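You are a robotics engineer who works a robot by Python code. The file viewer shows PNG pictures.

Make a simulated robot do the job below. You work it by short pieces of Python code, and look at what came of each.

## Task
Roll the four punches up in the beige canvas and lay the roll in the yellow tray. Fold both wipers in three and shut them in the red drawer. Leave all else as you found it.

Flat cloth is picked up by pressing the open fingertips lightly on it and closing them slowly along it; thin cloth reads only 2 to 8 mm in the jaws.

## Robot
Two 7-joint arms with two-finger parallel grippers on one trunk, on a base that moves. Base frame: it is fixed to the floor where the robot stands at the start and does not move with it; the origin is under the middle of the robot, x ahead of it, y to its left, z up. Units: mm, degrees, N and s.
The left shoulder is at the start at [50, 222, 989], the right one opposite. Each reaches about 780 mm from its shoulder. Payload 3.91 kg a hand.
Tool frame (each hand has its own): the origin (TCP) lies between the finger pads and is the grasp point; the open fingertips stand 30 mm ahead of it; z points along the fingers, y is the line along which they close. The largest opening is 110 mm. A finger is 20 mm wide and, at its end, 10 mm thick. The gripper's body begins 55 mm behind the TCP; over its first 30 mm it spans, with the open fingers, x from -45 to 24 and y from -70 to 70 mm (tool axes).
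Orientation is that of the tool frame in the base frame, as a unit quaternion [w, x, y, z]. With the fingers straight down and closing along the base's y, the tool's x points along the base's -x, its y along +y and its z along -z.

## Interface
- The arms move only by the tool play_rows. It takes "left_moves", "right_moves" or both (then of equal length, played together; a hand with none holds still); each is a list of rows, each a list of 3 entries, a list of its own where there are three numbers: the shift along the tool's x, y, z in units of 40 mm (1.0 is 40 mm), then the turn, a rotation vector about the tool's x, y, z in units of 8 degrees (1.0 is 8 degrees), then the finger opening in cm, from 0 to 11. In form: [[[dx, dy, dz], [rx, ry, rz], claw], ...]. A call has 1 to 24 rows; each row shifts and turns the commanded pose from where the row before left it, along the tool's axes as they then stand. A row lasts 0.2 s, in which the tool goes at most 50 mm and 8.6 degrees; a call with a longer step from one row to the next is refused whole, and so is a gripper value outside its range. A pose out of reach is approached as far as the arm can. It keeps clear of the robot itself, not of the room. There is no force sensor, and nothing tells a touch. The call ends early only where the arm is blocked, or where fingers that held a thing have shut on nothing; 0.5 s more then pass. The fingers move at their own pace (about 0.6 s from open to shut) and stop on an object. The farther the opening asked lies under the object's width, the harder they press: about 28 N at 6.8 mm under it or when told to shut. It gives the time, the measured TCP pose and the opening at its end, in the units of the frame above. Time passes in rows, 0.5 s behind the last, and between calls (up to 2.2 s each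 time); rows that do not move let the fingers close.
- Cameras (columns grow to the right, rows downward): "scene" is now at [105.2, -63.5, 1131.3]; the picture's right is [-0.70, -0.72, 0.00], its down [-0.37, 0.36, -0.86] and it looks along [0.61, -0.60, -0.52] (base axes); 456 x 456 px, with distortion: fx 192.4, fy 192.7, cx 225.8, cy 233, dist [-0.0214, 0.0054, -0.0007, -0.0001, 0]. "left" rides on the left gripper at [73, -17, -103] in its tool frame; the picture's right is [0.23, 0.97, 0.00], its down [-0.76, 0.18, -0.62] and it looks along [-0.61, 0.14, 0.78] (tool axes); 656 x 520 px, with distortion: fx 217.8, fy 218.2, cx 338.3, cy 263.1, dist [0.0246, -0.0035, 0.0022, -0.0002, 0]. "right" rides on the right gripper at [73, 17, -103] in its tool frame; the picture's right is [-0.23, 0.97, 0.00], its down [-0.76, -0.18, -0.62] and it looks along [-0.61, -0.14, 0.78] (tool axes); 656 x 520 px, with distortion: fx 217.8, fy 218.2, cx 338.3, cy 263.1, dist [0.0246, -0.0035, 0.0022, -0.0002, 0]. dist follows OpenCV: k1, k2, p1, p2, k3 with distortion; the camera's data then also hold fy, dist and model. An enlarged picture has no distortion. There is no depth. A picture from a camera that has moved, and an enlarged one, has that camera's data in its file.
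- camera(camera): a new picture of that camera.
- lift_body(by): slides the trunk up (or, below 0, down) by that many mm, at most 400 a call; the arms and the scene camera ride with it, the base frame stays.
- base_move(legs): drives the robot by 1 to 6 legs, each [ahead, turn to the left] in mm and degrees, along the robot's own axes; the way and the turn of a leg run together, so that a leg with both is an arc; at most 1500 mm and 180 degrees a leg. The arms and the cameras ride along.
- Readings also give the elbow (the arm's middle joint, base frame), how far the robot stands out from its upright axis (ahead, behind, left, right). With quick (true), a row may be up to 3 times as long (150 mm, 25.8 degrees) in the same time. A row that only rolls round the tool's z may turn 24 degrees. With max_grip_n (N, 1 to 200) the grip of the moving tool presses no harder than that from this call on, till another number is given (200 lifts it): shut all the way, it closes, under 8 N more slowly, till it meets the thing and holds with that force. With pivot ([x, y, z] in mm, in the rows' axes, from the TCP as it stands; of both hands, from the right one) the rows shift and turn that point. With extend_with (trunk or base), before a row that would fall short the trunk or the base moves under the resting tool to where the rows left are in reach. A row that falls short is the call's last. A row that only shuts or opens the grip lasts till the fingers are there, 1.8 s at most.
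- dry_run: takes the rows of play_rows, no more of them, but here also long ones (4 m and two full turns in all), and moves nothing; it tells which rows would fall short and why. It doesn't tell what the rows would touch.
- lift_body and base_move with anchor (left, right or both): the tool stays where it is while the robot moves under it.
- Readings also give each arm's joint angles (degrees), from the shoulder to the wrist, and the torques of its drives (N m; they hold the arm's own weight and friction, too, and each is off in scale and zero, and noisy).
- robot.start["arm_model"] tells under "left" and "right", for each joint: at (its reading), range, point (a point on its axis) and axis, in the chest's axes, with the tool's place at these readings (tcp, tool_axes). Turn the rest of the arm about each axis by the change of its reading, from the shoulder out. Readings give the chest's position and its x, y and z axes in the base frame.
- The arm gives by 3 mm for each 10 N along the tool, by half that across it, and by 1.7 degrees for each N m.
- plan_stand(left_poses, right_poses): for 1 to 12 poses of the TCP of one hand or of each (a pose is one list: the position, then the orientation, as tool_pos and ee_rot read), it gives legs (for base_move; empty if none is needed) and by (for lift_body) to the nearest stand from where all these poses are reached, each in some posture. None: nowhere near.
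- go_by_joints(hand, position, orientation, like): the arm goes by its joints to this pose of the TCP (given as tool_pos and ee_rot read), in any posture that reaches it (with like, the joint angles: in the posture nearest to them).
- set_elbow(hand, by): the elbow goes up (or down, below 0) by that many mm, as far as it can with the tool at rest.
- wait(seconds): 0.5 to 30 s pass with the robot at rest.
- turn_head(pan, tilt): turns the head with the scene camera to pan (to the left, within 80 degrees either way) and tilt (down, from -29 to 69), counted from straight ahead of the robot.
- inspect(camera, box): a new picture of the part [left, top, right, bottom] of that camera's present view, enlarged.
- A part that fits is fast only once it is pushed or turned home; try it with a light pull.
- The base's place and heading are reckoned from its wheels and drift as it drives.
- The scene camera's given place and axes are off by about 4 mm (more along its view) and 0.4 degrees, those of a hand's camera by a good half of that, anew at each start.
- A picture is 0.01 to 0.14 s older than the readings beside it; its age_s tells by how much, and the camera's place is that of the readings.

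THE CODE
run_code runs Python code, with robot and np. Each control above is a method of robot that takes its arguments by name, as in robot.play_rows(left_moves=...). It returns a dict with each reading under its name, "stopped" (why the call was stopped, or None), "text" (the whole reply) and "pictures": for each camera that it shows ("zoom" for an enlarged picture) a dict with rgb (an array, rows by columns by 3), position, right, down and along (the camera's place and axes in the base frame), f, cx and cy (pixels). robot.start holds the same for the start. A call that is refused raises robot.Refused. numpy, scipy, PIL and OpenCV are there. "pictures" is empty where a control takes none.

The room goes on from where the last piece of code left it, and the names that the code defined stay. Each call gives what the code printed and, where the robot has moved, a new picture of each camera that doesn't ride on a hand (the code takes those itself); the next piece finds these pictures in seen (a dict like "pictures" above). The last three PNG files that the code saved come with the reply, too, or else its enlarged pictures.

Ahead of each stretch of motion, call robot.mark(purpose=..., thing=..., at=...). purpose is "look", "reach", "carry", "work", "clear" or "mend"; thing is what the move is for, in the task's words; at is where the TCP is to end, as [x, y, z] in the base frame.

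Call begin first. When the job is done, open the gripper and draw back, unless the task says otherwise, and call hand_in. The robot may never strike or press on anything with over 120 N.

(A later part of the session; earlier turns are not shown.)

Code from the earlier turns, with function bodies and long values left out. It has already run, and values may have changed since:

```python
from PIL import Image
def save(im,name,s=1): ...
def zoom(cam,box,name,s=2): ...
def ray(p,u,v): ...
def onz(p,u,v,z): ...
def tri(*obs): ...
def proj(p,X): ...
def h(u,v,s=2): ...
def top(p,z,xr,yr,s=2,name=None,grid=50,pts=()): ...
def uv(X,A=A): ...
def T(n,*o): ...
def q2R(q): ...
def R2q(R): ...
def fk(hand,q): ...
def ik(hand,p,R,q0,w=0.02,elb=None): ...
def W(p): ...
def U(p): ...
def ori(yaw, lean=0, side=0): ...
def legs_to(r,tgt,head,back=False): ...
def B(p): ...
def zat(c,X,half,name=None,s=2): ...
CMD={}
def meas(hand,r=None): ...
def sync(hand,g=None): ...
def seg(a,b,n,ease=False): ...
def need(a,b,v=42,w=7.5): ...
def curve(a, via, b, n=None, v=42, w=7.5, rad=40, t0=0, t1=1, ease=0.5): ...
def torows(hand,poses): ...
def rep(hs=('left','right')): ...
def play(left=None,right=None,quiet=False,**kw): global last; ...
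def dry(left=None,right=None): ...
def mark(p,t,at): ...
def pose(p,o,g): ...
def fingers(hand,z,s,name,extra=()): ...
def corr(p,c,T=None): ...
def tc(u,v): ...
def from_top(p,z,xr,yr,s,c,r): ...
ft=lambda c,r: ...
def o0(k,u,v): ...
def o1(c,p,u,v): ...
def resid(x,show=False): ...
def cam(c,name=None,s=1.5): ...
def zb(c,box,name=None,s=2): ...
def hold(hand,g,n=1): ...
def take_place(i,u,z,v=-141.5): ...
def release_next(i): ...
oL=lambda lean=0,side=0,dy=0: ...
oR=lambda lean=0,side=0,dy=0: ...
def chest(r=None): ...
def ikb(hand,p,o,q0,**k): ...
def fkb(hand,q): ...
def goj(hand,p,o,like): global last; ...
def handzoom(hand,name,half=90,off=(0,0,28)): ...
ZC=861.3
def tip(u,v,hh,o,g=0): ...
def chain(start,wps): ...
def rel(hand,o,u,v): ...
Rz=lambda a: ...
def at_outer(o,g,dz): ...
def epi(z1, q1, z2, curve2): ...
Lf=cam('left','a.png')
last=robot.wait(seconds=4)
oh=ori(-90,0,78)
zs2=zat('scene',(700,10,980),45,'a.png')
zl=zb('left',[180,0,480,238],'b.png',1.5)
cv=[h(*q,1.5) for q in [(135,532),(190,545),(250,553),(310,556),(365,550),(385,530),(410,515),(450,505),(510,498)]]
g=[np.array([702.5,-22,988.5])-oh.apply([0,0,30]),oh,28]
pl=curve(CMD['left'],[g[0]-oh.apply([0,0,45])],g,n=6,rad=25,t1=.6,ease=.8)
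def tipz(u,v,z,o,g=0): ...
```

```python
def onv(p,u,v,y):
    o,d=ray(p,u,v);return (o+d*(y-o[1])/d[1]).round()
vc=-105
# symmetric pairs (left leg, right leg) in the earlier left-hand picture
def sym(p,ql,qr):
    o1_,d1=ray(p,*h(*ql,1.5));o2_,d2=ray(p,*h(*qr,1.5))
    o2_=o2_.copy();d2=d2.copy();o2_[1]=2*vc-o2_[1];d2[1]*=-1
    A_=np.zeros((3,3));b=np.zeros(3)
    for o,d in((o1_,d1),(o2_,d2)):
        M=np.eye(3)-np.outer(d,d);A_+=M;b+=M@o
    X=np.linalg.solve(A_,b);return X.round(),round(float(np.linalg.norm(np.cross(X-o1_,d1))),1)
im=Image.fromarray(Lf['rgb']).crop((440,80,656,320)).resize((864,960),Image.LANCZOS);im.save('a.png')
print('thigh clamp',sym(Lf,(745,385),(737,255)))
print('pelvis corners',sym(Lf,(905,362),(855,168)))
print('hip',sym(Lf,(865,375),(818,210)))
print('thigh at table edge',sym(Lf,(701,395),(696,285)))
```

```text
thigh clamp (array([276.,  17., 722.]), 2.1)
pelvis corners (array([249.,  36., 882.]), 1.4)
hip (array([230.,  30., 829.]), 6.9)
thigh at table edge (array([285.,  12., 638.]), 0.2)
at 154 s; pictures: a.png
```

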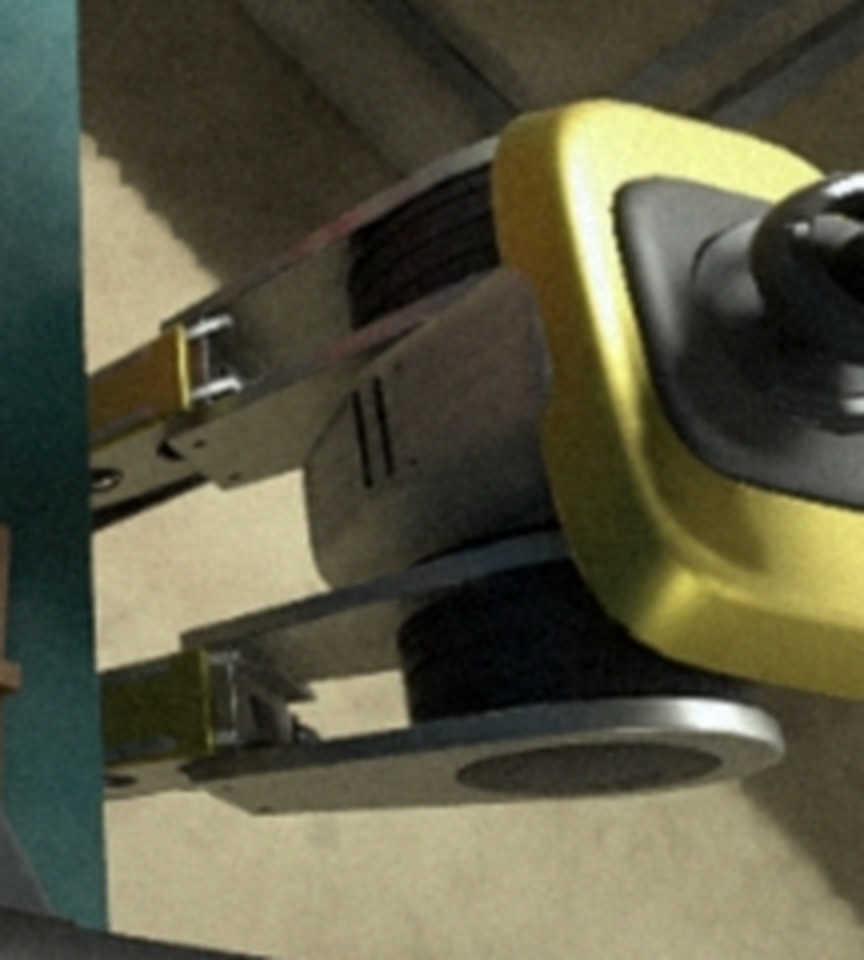

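```python
oCl=ori(-90,0,0);oCr=ori(92,0,-8)
PL=tipz(630,-34,1200,oCl);PR=tipz(630,-286,1186,oCr)
pl=curve(CMD['left'],[(690,5,1120)],PL,n=16,rad=90,ease=.7)
pr=curve(CMD['right'],[],PR,n=16,ease=.7)
tps=lambda P:P[0]+P[1].apply([0,0,30])
print([int(np.linalg.norm(tps(a)-tps(b))) for a,b in zip(pl,pr)])
dry(left=pl,right=pr)
mark('work','striped wiper',PL[0])
play(left=pl,right=pr)
zs=zat('scene',(630,-160,1020),120,'a.png')
zL=cam('left','b.png');zR=cam('right','c.png')
```

```text
[253, 243, 231, 219, 207, 198, 192, 190, 192, 198, 207, 218, 228, 238, 246, 252]
16 rows: every row is in reach
left at [ 629.4  -34.  1230.6] err [-0.6 -0.   0.6] [-0.2  0.3  0.1] w 1.9 q [136.1, 23.2, -106.1, 90.7, -48.0, 94.1, -26.7] tq [9.41, 1.18, 4.02, -3.15, -0.08, 0.43, -0.03] elb [ 488.  216. 1387.]
right at [ 629.7 -289.9 1216.3] err [-0.3  0.3  0.6] [ 0.1 -0.2 -0.1] w 2.2 q [119.9, 47.5, -86.7, 100.6, 119.9, -103.2, 147.5] tq [10.49, -1.8, 4.67, -2.62, -0.11, -0.36, -0.09] elb [ 472. -534. 1296.]
t 157.6 chest [ 237.7 -105.3 1187.9] stopped None
at 159 s; pictures: scene, a.png, b.png, c.png
```

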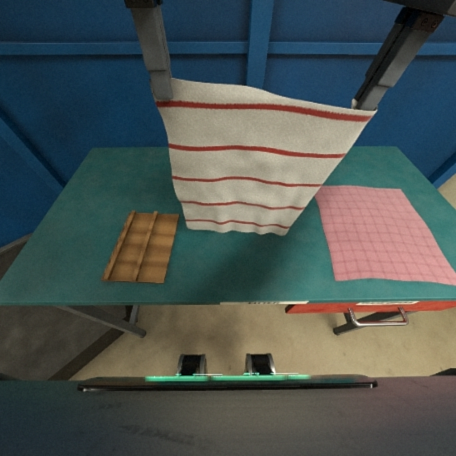

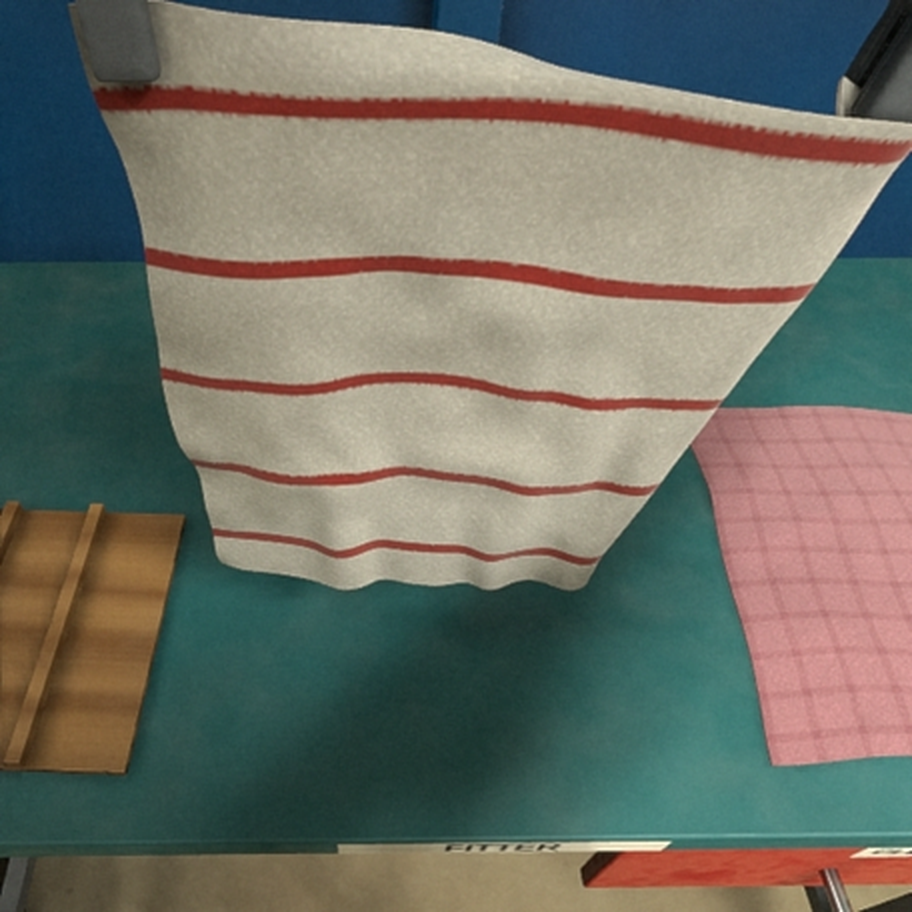

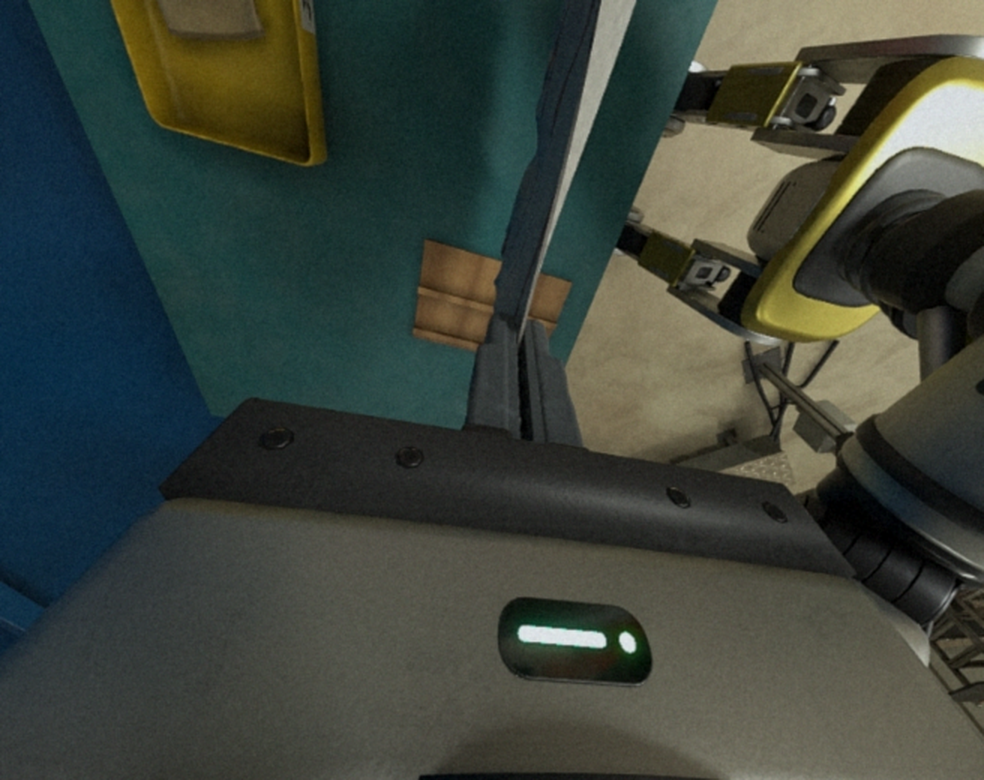

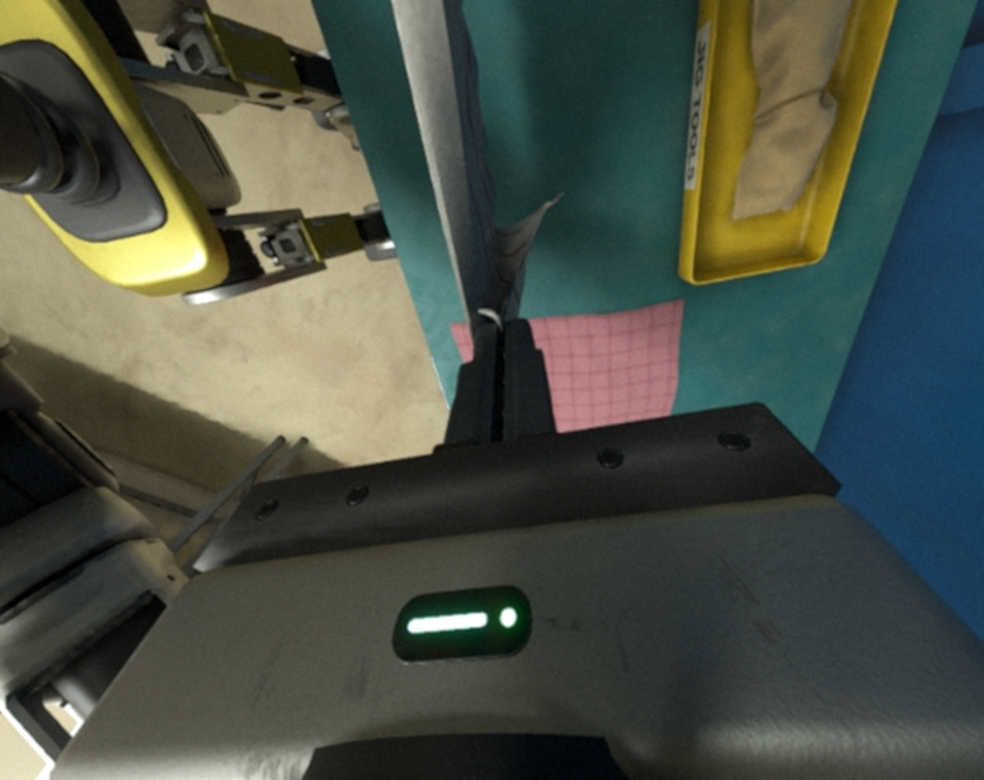

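```python
def onu(p,u,v,x):
    o,d=ray(p,u,v);return (o+d*(x-o[0])/d[0]).round()
for q in [(75,3),(97,98),(147,255),(162,374),(196,464),(213,533),(220,565),(400,583),(580,590),(597,562),(720,404),(905,150),(450,35)]: print(q,onu(zs,*h(*q),630))
zr=zb('right',[280,90,420,240],'a.png',1.5)
zs2=zat('scene',(640,-270,950),45,'b.png')
```

```text
(75, 3) [ 630.  -21. 1218.]
(97, 98) [ 630.  -20. 1192.]
(147, 255) [ 630.  -24. 1136.]
(162, 374) [ 630.  -16. 1078.]
(196, 464) [ 630.  -21. 1019.]
(213, 533) [630. -21. 961.]
(220, 565) [630. -20. 929.]
(400, 583) [ 630. -136.  907.]
(580, 590) [ 630. -258.  896.]
(597, 562) [ 630. -261.  928.]
(720, 404) [ 630. -287. 1057.]
(905, 150) [ 630. -306. 1174.]
(450, 35) [ 630. -138. 1209.]
at 159 s; pictures: a.png, b.png
```

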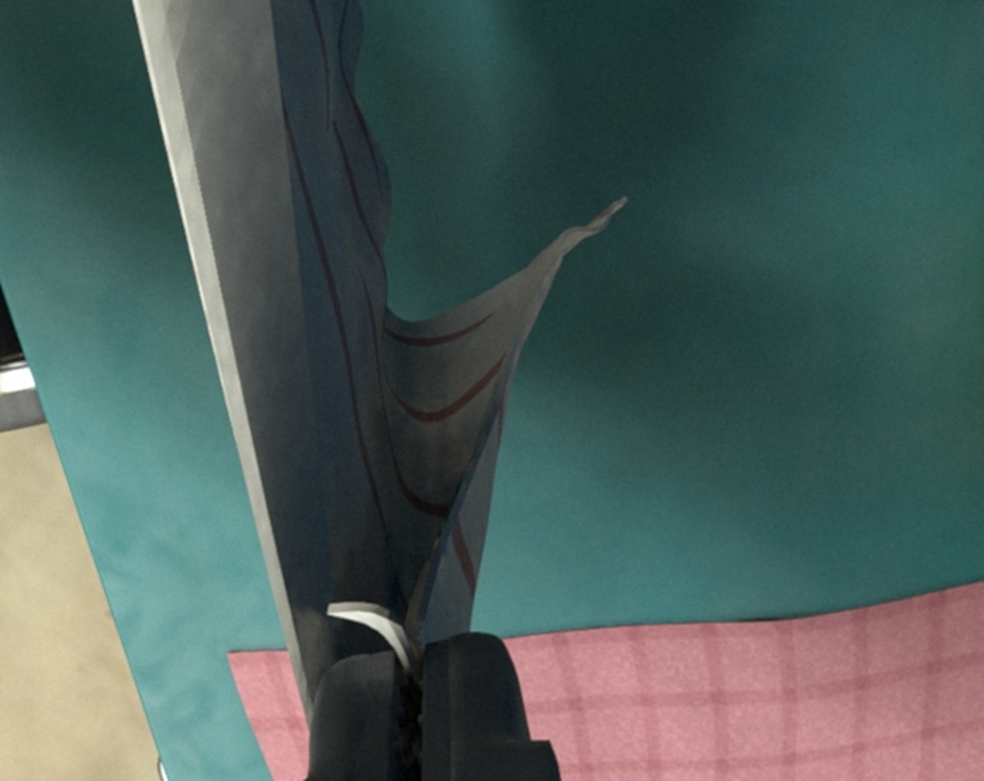

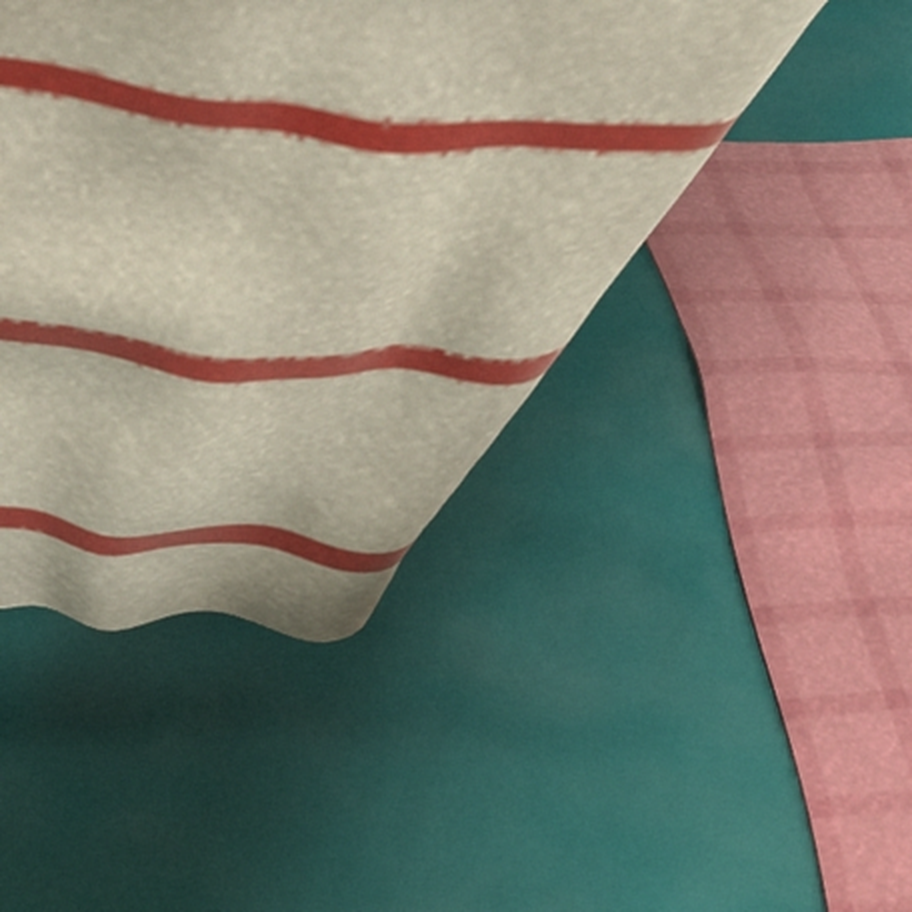

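```python
oCl=ori(-90,5,0)
for yaw in (40,48,55,62):
    oCr=ori(yaw,2,-18)
    PL=tipz(772,-36,1158,oCl);PR=tipz(772,-290,1162,oCr)
    pl=curve(CMD['left'],[],PL,n=10,ease=1);pr=curve(CMD['right'],[],PR,n=10,ease=1)
    print(yaw,ikb('right',PR[0],oCr,last['right_joint angles'],elb=np.array([320,-320,50])),max(np.linalg.norm(r_[1])*8 for r_ in torows('right',pr)));dry(left=pl,right=pr)
```

```text
40 (array([ 118.8,   34.9, -104.7,   66.2,  125. ,  -90.5,  172. ]), 0.1, array([ 276., -377.,  119.])) 7.857811251066986
10 rows: every row is in reach
48 (array([  99.5,   33.9,  -68.4,   66.3,  100.9, -105.7,  170.5]), 0.0, array([ 303., -373.,   50.])) 6.701287831928761
10 rows: every row is in reach
55 (array([  99.5,   33.9,  -68.2,   66.3,  100.8, -105.7,  163.5]), 0.0, array([ 303., -373.,   50.])) 5.698028427538651
10 rows: every row is in reach
62 (array([  99.4,   33.9,  -68.1,   66.3,  100.7, -105.8,  156.5]), 0.0, array([ 303., -373.,   49.])) 4.708341075969942
10 rows: every row is in reach
at 159 s; pictures: scene
```

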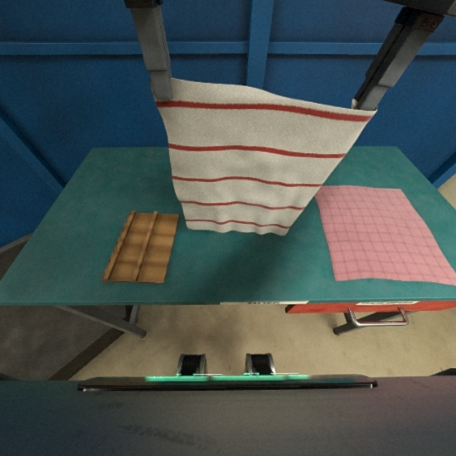

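```python
oCr=ori(48,2,-18)
PL=tipz(772,-36,1160,oCl);PR=tipz(772,-290,1164,oCr)
pl=curve(CMD['left'],[],PL,n=11,ease=1);pr=curve(CMD['right'],[],PR,n=11,ease=1)
mark('work','striped wiper',PL[0])
play(left=pl+[PL]*2,right=pr)
zs=zat('scene',(772,-160,1000),105,'a.png')
zR=cam('right','c.png')
```

```text
left at [ 768.8  -34.8 1190. ] err [-0.6  1.2  0.1] [-0.   0.2  0.1] w 1.9 q [122.9, 11.6, -110.8, 61.4, -59.1, 91.3, -44.6] tq [12.33, 0.94, 4.11, -2.78, 0.0, 0.01, -0.02] elb [ 540.  158. 1344.]
right at [ 770.7 -298.9 1193.4] err [-0.3  0.4  0.9] [0.1 0.  0.1] w 2.2 q [112.6, 35.7, -92.7, 66.3, 117.1, -95.2, 166.8] tq [15.51, -2.21, 4.9, -1.11, 0.28, 0.23, -0.02] elb [ 521. -486. 1286.]
t 162.2 chest [ 237.7 -105.1 1189.9] stopped None
at 164 s; pictures: scene, a.png, c.png
```

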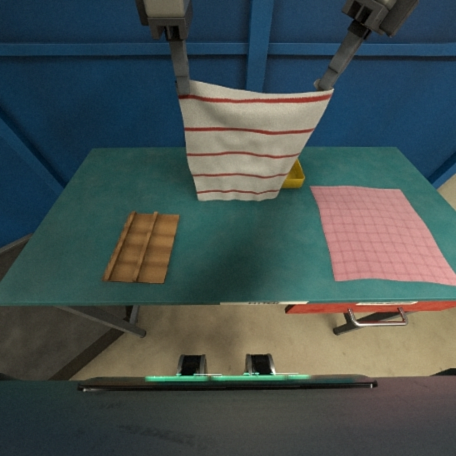

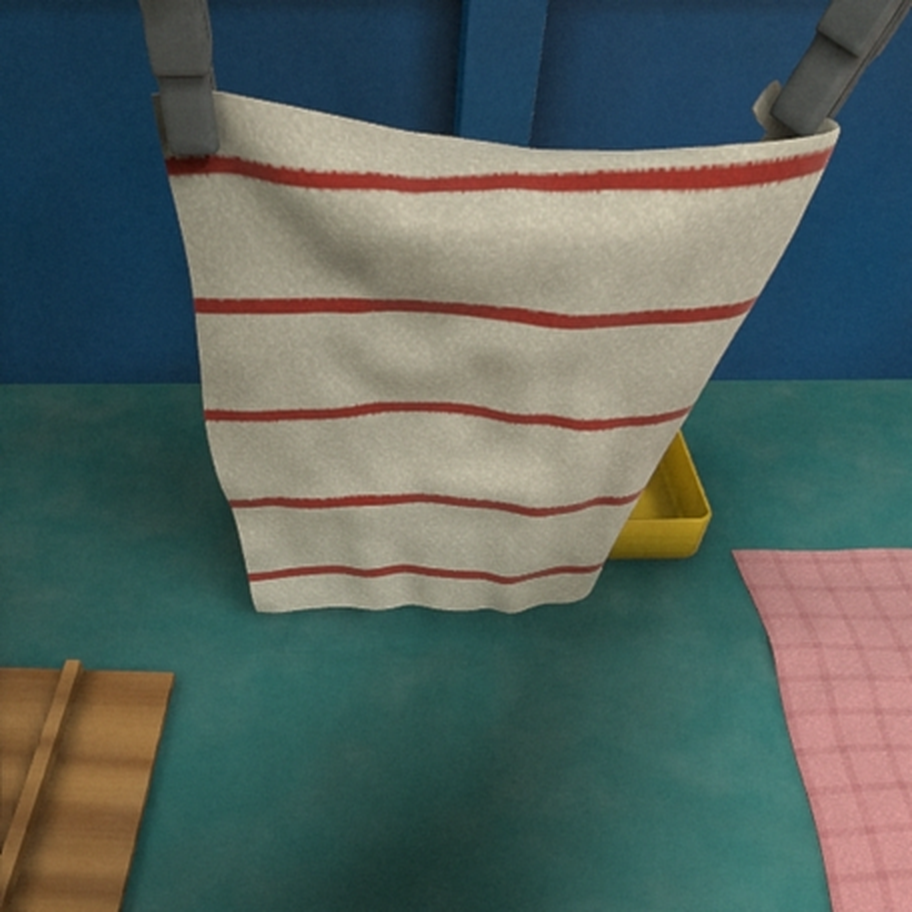

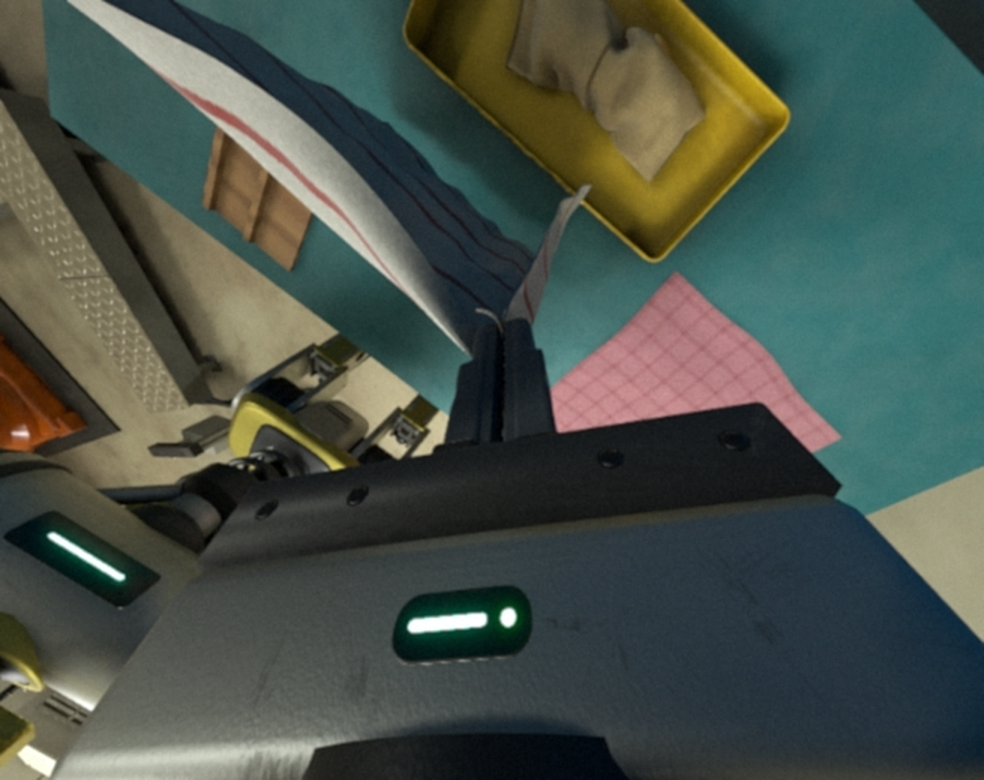

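```python
def both(keys,oLf,oRf,sp=262,dz=4):
    pl=chain(CMD['left'],[(tipz(u,v,z,oLf(k)),n) for (u,v,z,k,n) in keys])
    pr=chain(CMD['right'],[(tipz(u,v-sp,z+dz,oRf(k)),n) for (u,v,z,k,n) in keys])
    return pl,pr
keys=[(764,-70,1145,0,3),(763,-70,1128,0,2),(752,-52,1105,.05,3),(728,-34,1078,.12,3),(680,-32,1034,.3,3)]
fL=lambda k: ori(-90,5+10*k,0);fR=lambda k: ori(50+50*k,2,-18+10*k)
pl,pr=both(keys,fL,fR)
dry(left=pl,right=pr)
mark('work','striped wiper',pl[-1][0])
play(left=pl,right=pr)
zs=zat('scene',(720,-200,920),95,'a.png')
zR=cam('right','c.png')
```

```text
14 rows: every row is in reach
left at [ 674.4  -31.1 1063.9] err [-1.4  0.9  0.2] [-0.4  0.2  0. ] w 1.9 q [122.8, 23.8, -117.9, 103.5, -70.4, 68.8, -19.3] tq [10.07, 1.76, 4.34, -2.02, -0.3, 0.38, 0.01] elb [ 528.  220. 1333.]
right at [ 678.7 -300.4 1067.9] err [-0.2  1.3  0.9] [ 0.2 -0.2 -0.1] w 2.2 q [103.6, 54.2, -95.8, 104.6, 107.2, -80.0, 164.8] tq [11.21, -0.48, 5.58, -1.6, -0.07, -0.23, -0.12] elb [ 472. -557. 1232.]
t 167.2 chest [ 237.8 -105.1 1189.3] stopped None
at 168 s; pictures: scene, a.png, c.png
```

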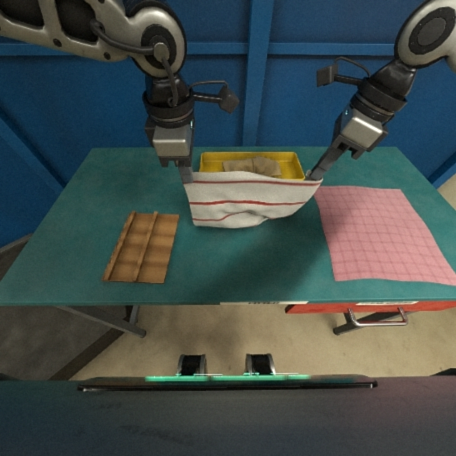

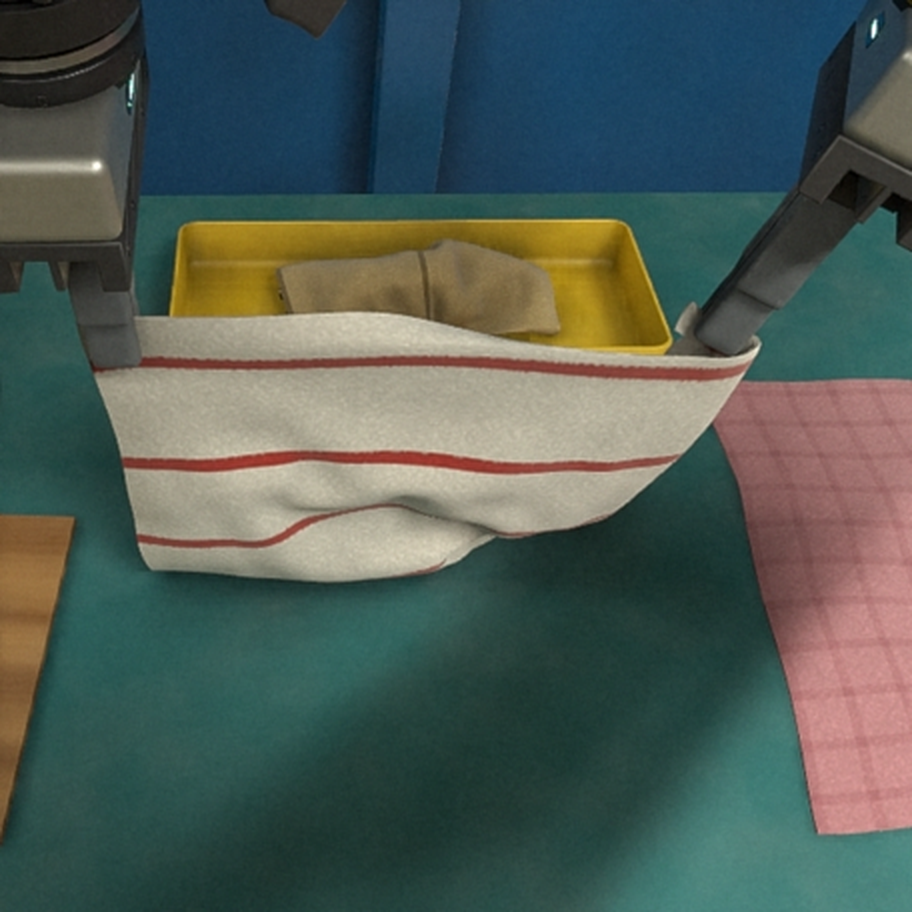

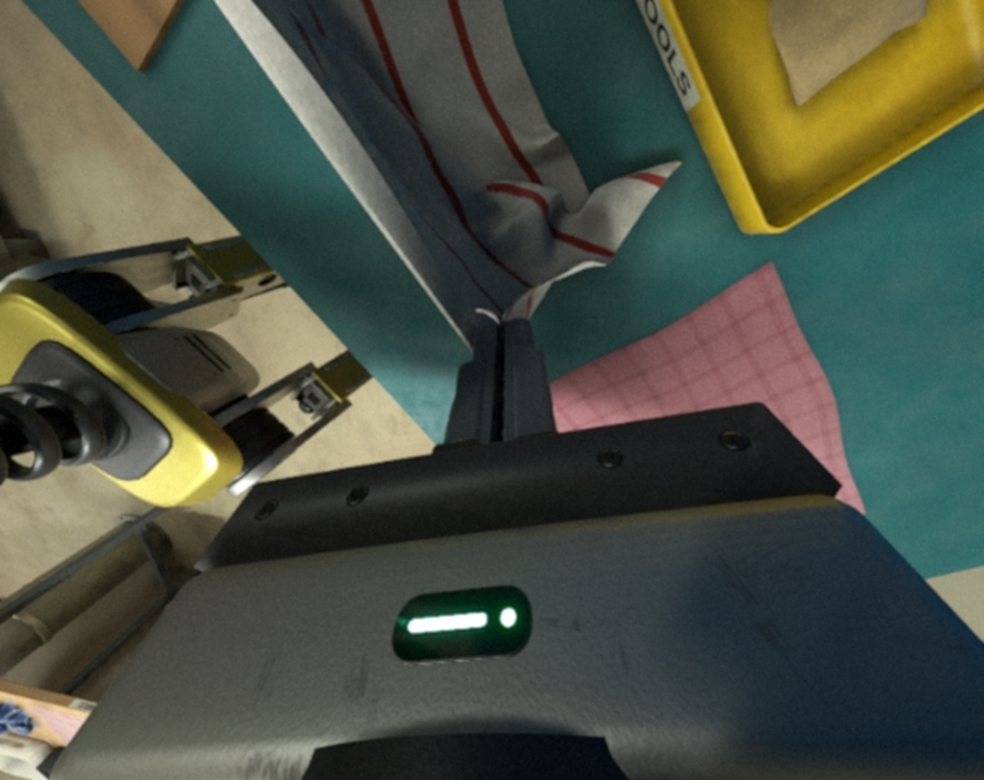

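```python
import inspect as _i
rep()
ps=cam('scene','s.png')
pl=cam('left','l.png')
pr=cam('right','r.png')
```

```text
<lambda> (P)
left at [ 674.4  -31.1 1063.9] err [-1.4  0.9  0.2] [-0.4  0.2  0. ] w 1.9 q [122.8, 23.8, -117.9, 103.5, -70.4, 68.8, -19.3] tq [10.07, 1.76, 4.34, -2.02, -0.3, 0.38, 0.01] elb [ 528.  220. 1333.]
right at [ 678.7 -300.4 1067.9] err [-0.2  1.3  0.9] [ 0.2 -0.2 -0.1] w 2.2 q [103.6, 54.2, -95.8, 104.6, 107.2, -80.0, 164.8] tq [11.21, -0.48, 5.58, -1.6, -0.07, -0.23, -0.12] elb [ 472. -557. 1232.]
t 167.2 chest [ 237.8 -105.1 1189.3] stopped None
at 168 s; pictures: s.png, l.png, r.png
```

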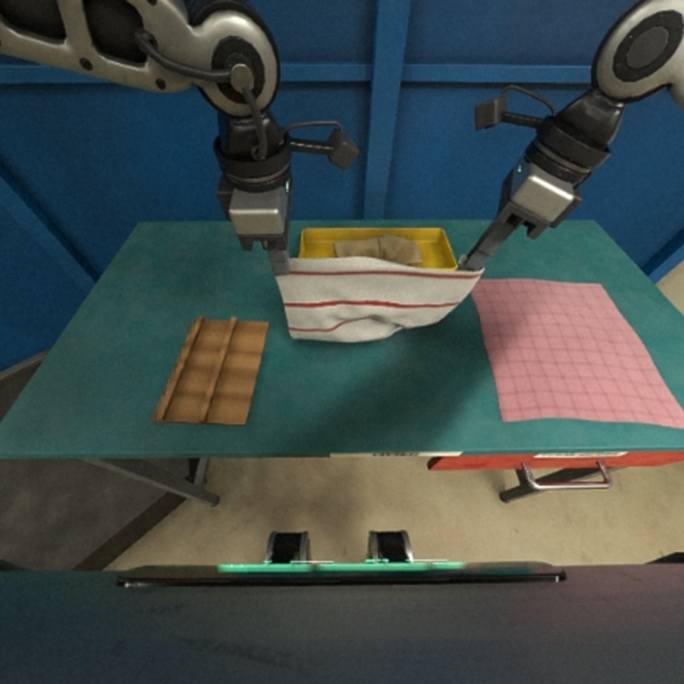

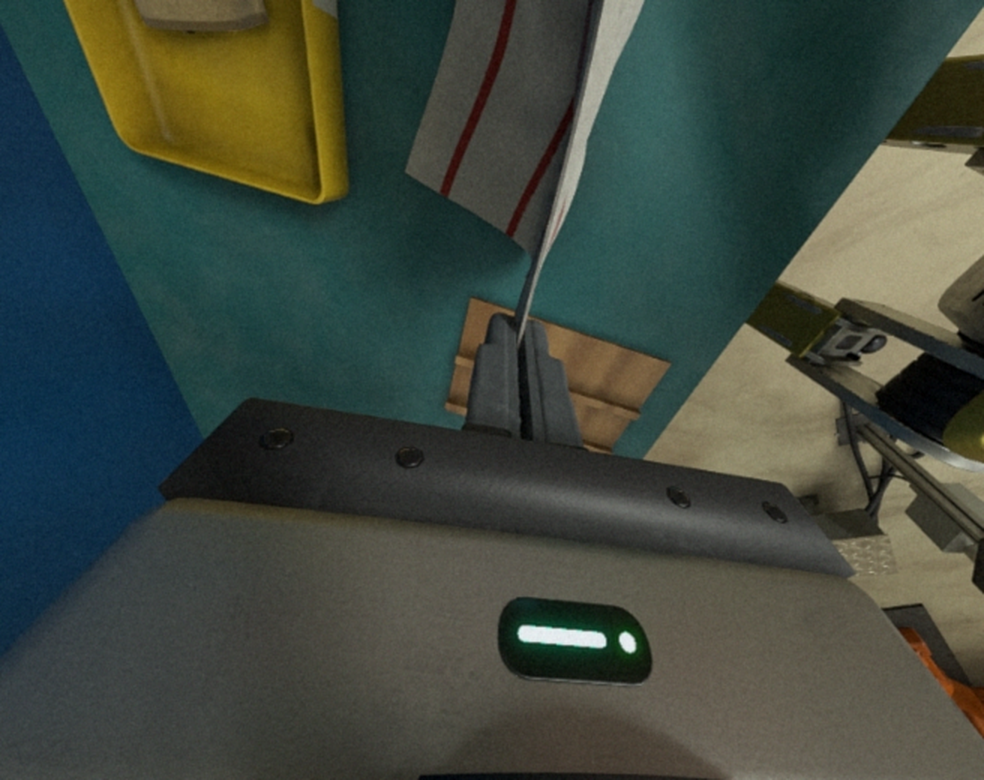

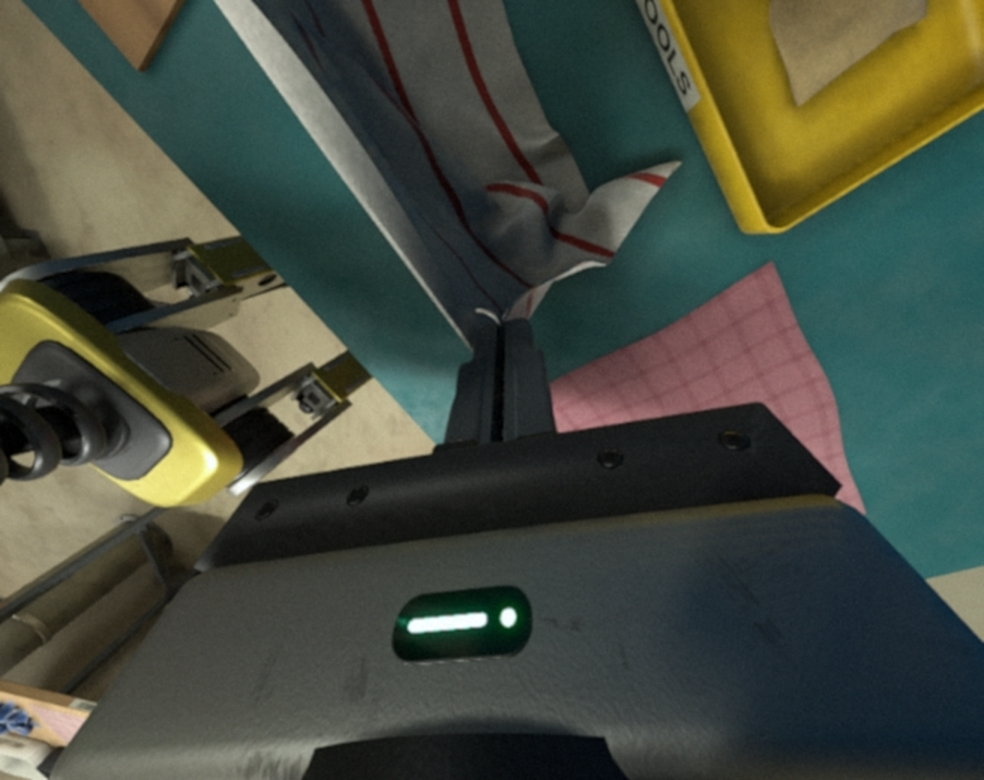

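```python
fL=lambda k: ori(-90,5+10*k,0)
fR=lambda k: ori(50+50*k,2,-18+10*k)
keys=[(612,-32,990,0.6,3),(548,-32,930,0.88,3)]
res=both(keys,fL,fR)
print(type(res),len(res))
L,R=res
for a,b in zip(L,R): print(np.round(tps(a),1),np.round(tps(b),1),a[2],b[2])
dry(left=L,right=R)
```

```text
<class 'tuple'> 2
[ 657.3  -32.  1019.3] [ 657.3 -294.  1023.3] 0.0 0.0
[ 634.7  -32.  1004.7] [ 634.6 -294.  1008.7] 0.0 0.0
[612. -32. 990.] [ 612. -294.  994.] 0.0 0.0
[590.7 -32.  970. ] [ 590.6 -294.   974. ] 0.0 0.0
[569.3 -32.  950. ] [ 569.3 -294.   954. ] 0.0 0.0
[548. -32. 930.] [ 548. -294.  934.] 0.0 0.0
6 rows: every row is in reach
at 168 s; pictures: scene
```

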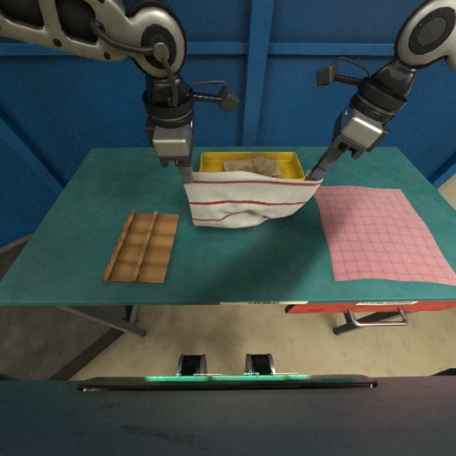

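```python
mark('work','striped wiper',(540,-163,960))
play(left=L,right=R)
ps=cam('scene','s.png')
pr=cam('right','r.png')
zs=zat('scene',(650,-165,861),210,'z.png')
```

```text
left at [539.6 -33.2 960.6] err [-1.3 -1.2  1.5] [-0.5  0.1 -0.2] w 1.9 q [121.1, 16.9, -127.6, 135.8, -102.1, 55.3, 27.1] tq [8.16, 1.51, 2.04, -0.05, 0.4, 1.15, -0.04] elb [ 542.  188. 1327.]
right at [ 546.2 -296.4  965.1] err [-0.7  2.4  1.5] [ 0.5 -0.1  0.1] w 2.4 q [95.6, 65.4, -105.0, 136.3, 85.8, -71.7, 156.5] tq [8.63, 0.1, 3.96, -0.5, -0.25, -1.11, -0.17] elb [ 428. -591. 1197.]
t 169.2 chest [ 237.6 -105.1 1188. ] stopped None
at 170 s; pictures: scene, s.png, r.png, z.png
```

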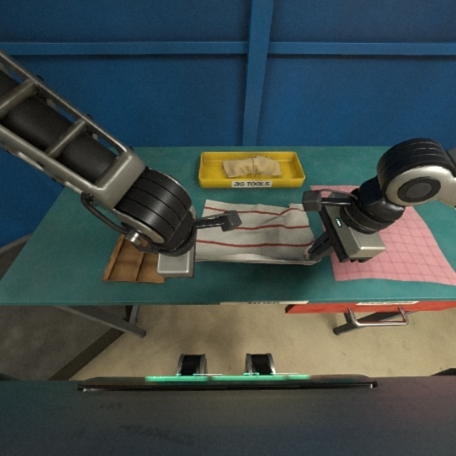

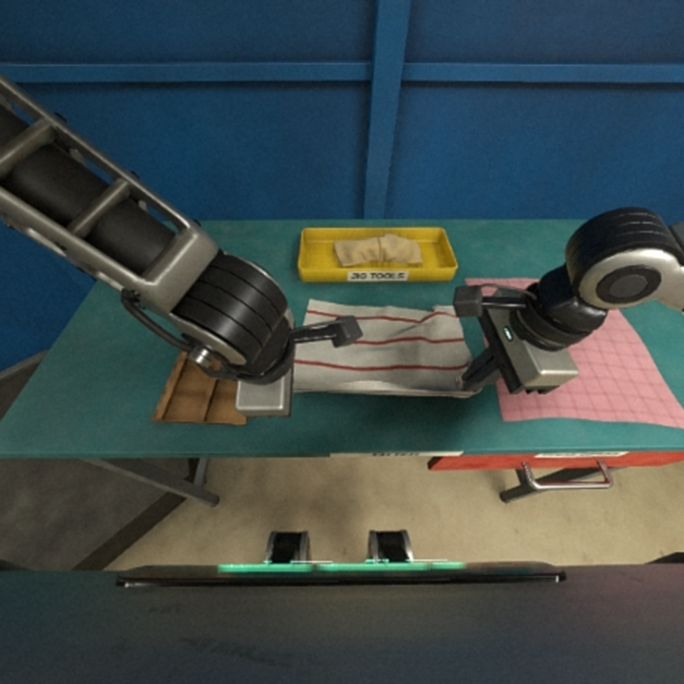

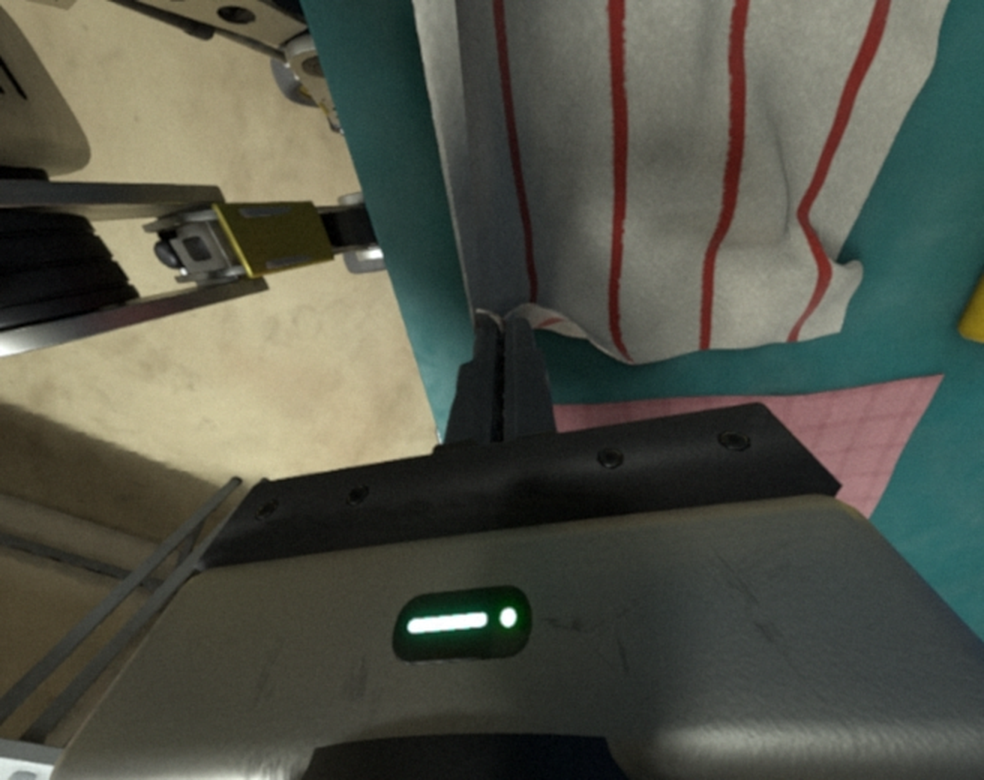

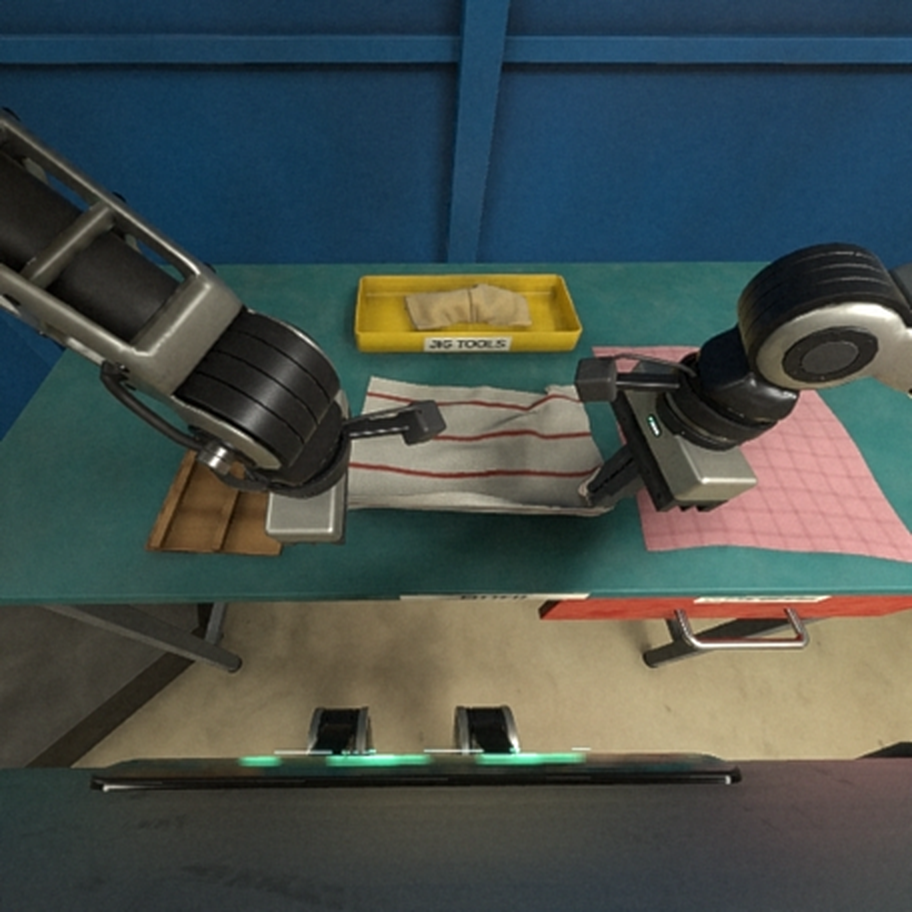

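```python
zs=zat('scene',(660,-165,861),75,'z.png')
top(zs,ZC,(480,850),(-380,30),2.2,'t.png')
top(pr,ZC,(480,850),(-380,-100),2.5,'t2.png')
pl=cam('left')
top(pl,ZC,(480,850),(-250,30),2.5,'t3.png')
```

```text
at 170 s; pictures: t.png, t2.png, t3.png
```

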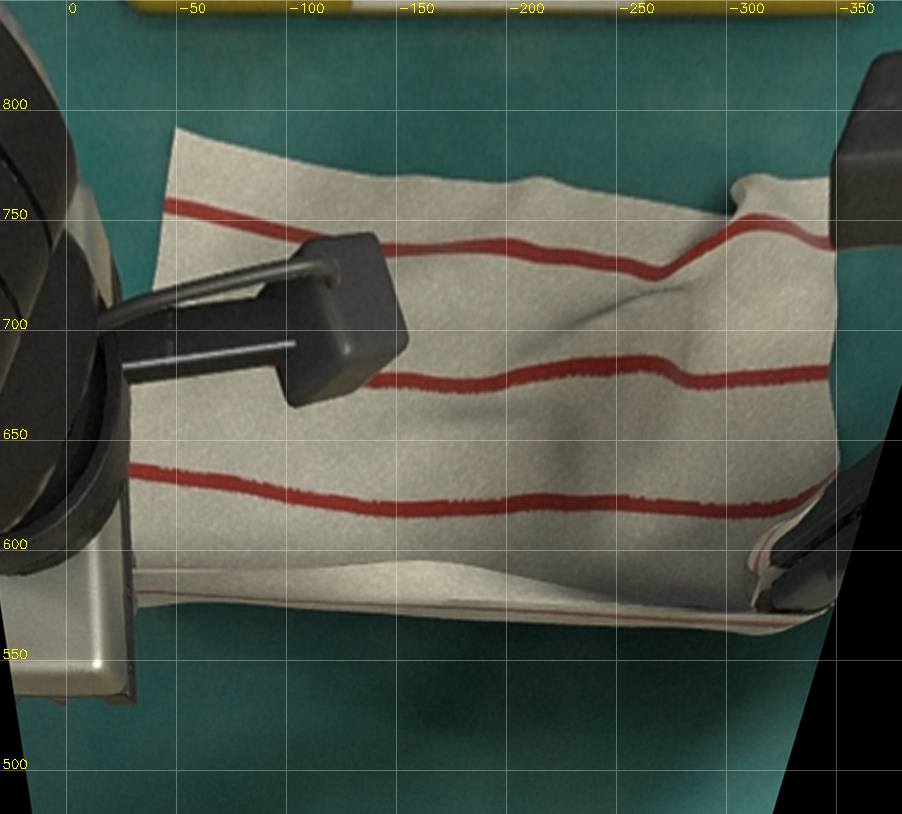

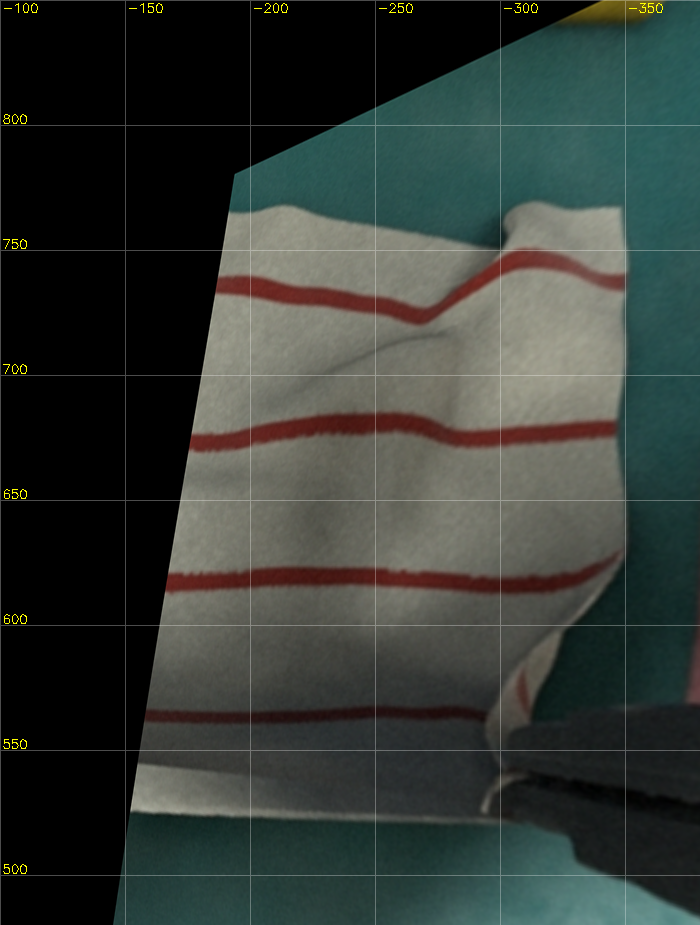

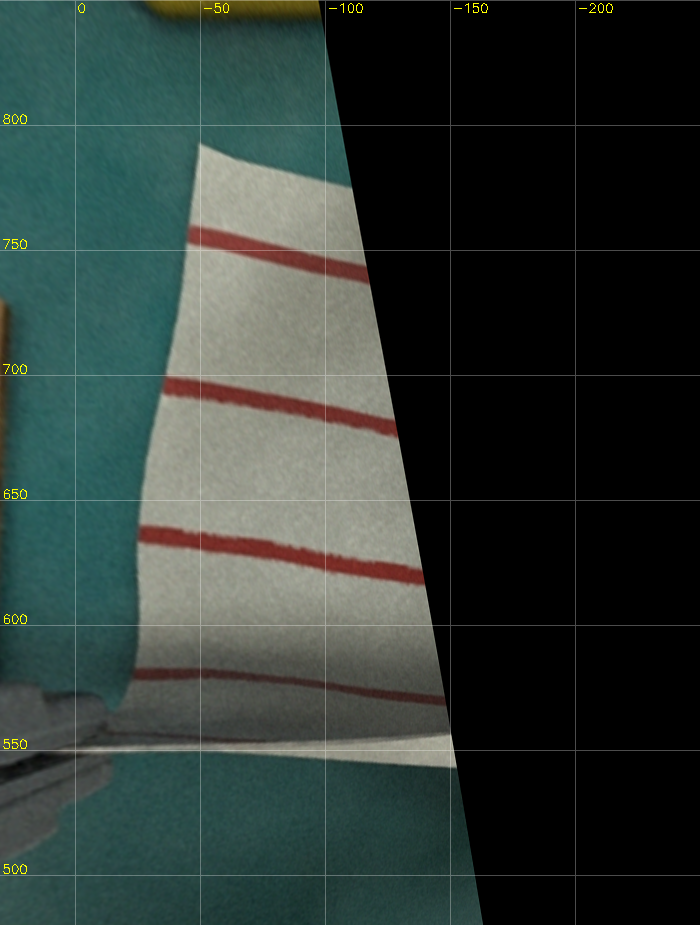

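```python
z1=zat('scene',(555,-305,905),28,'z1.png')
z2=zat('right',(555,-300,915),70,'z2.png')
z3=zat('left',(555,-300,905),60,'z3.png')
```

```text
Traceback (most recent call last):
  File "code95", line 3, in <module>
    z3=zat('left',(555,-300,905),60,'z3.png')
  File "code13", line 18, in zat
    return zb(c,[u-half,v-hy,u+half,v+hy],name,s)
  File "code20", line 6, in zb
    z=corr(B(robot.inspect(camera=c,box=[int(round(b)) for b in box])['pictures']['zoom']),CAL[c])
                                             ~~~~~^^^
ValueError: cannot convert float NaN to integer
at 170 s; pictures: z1.png, z2.png
```

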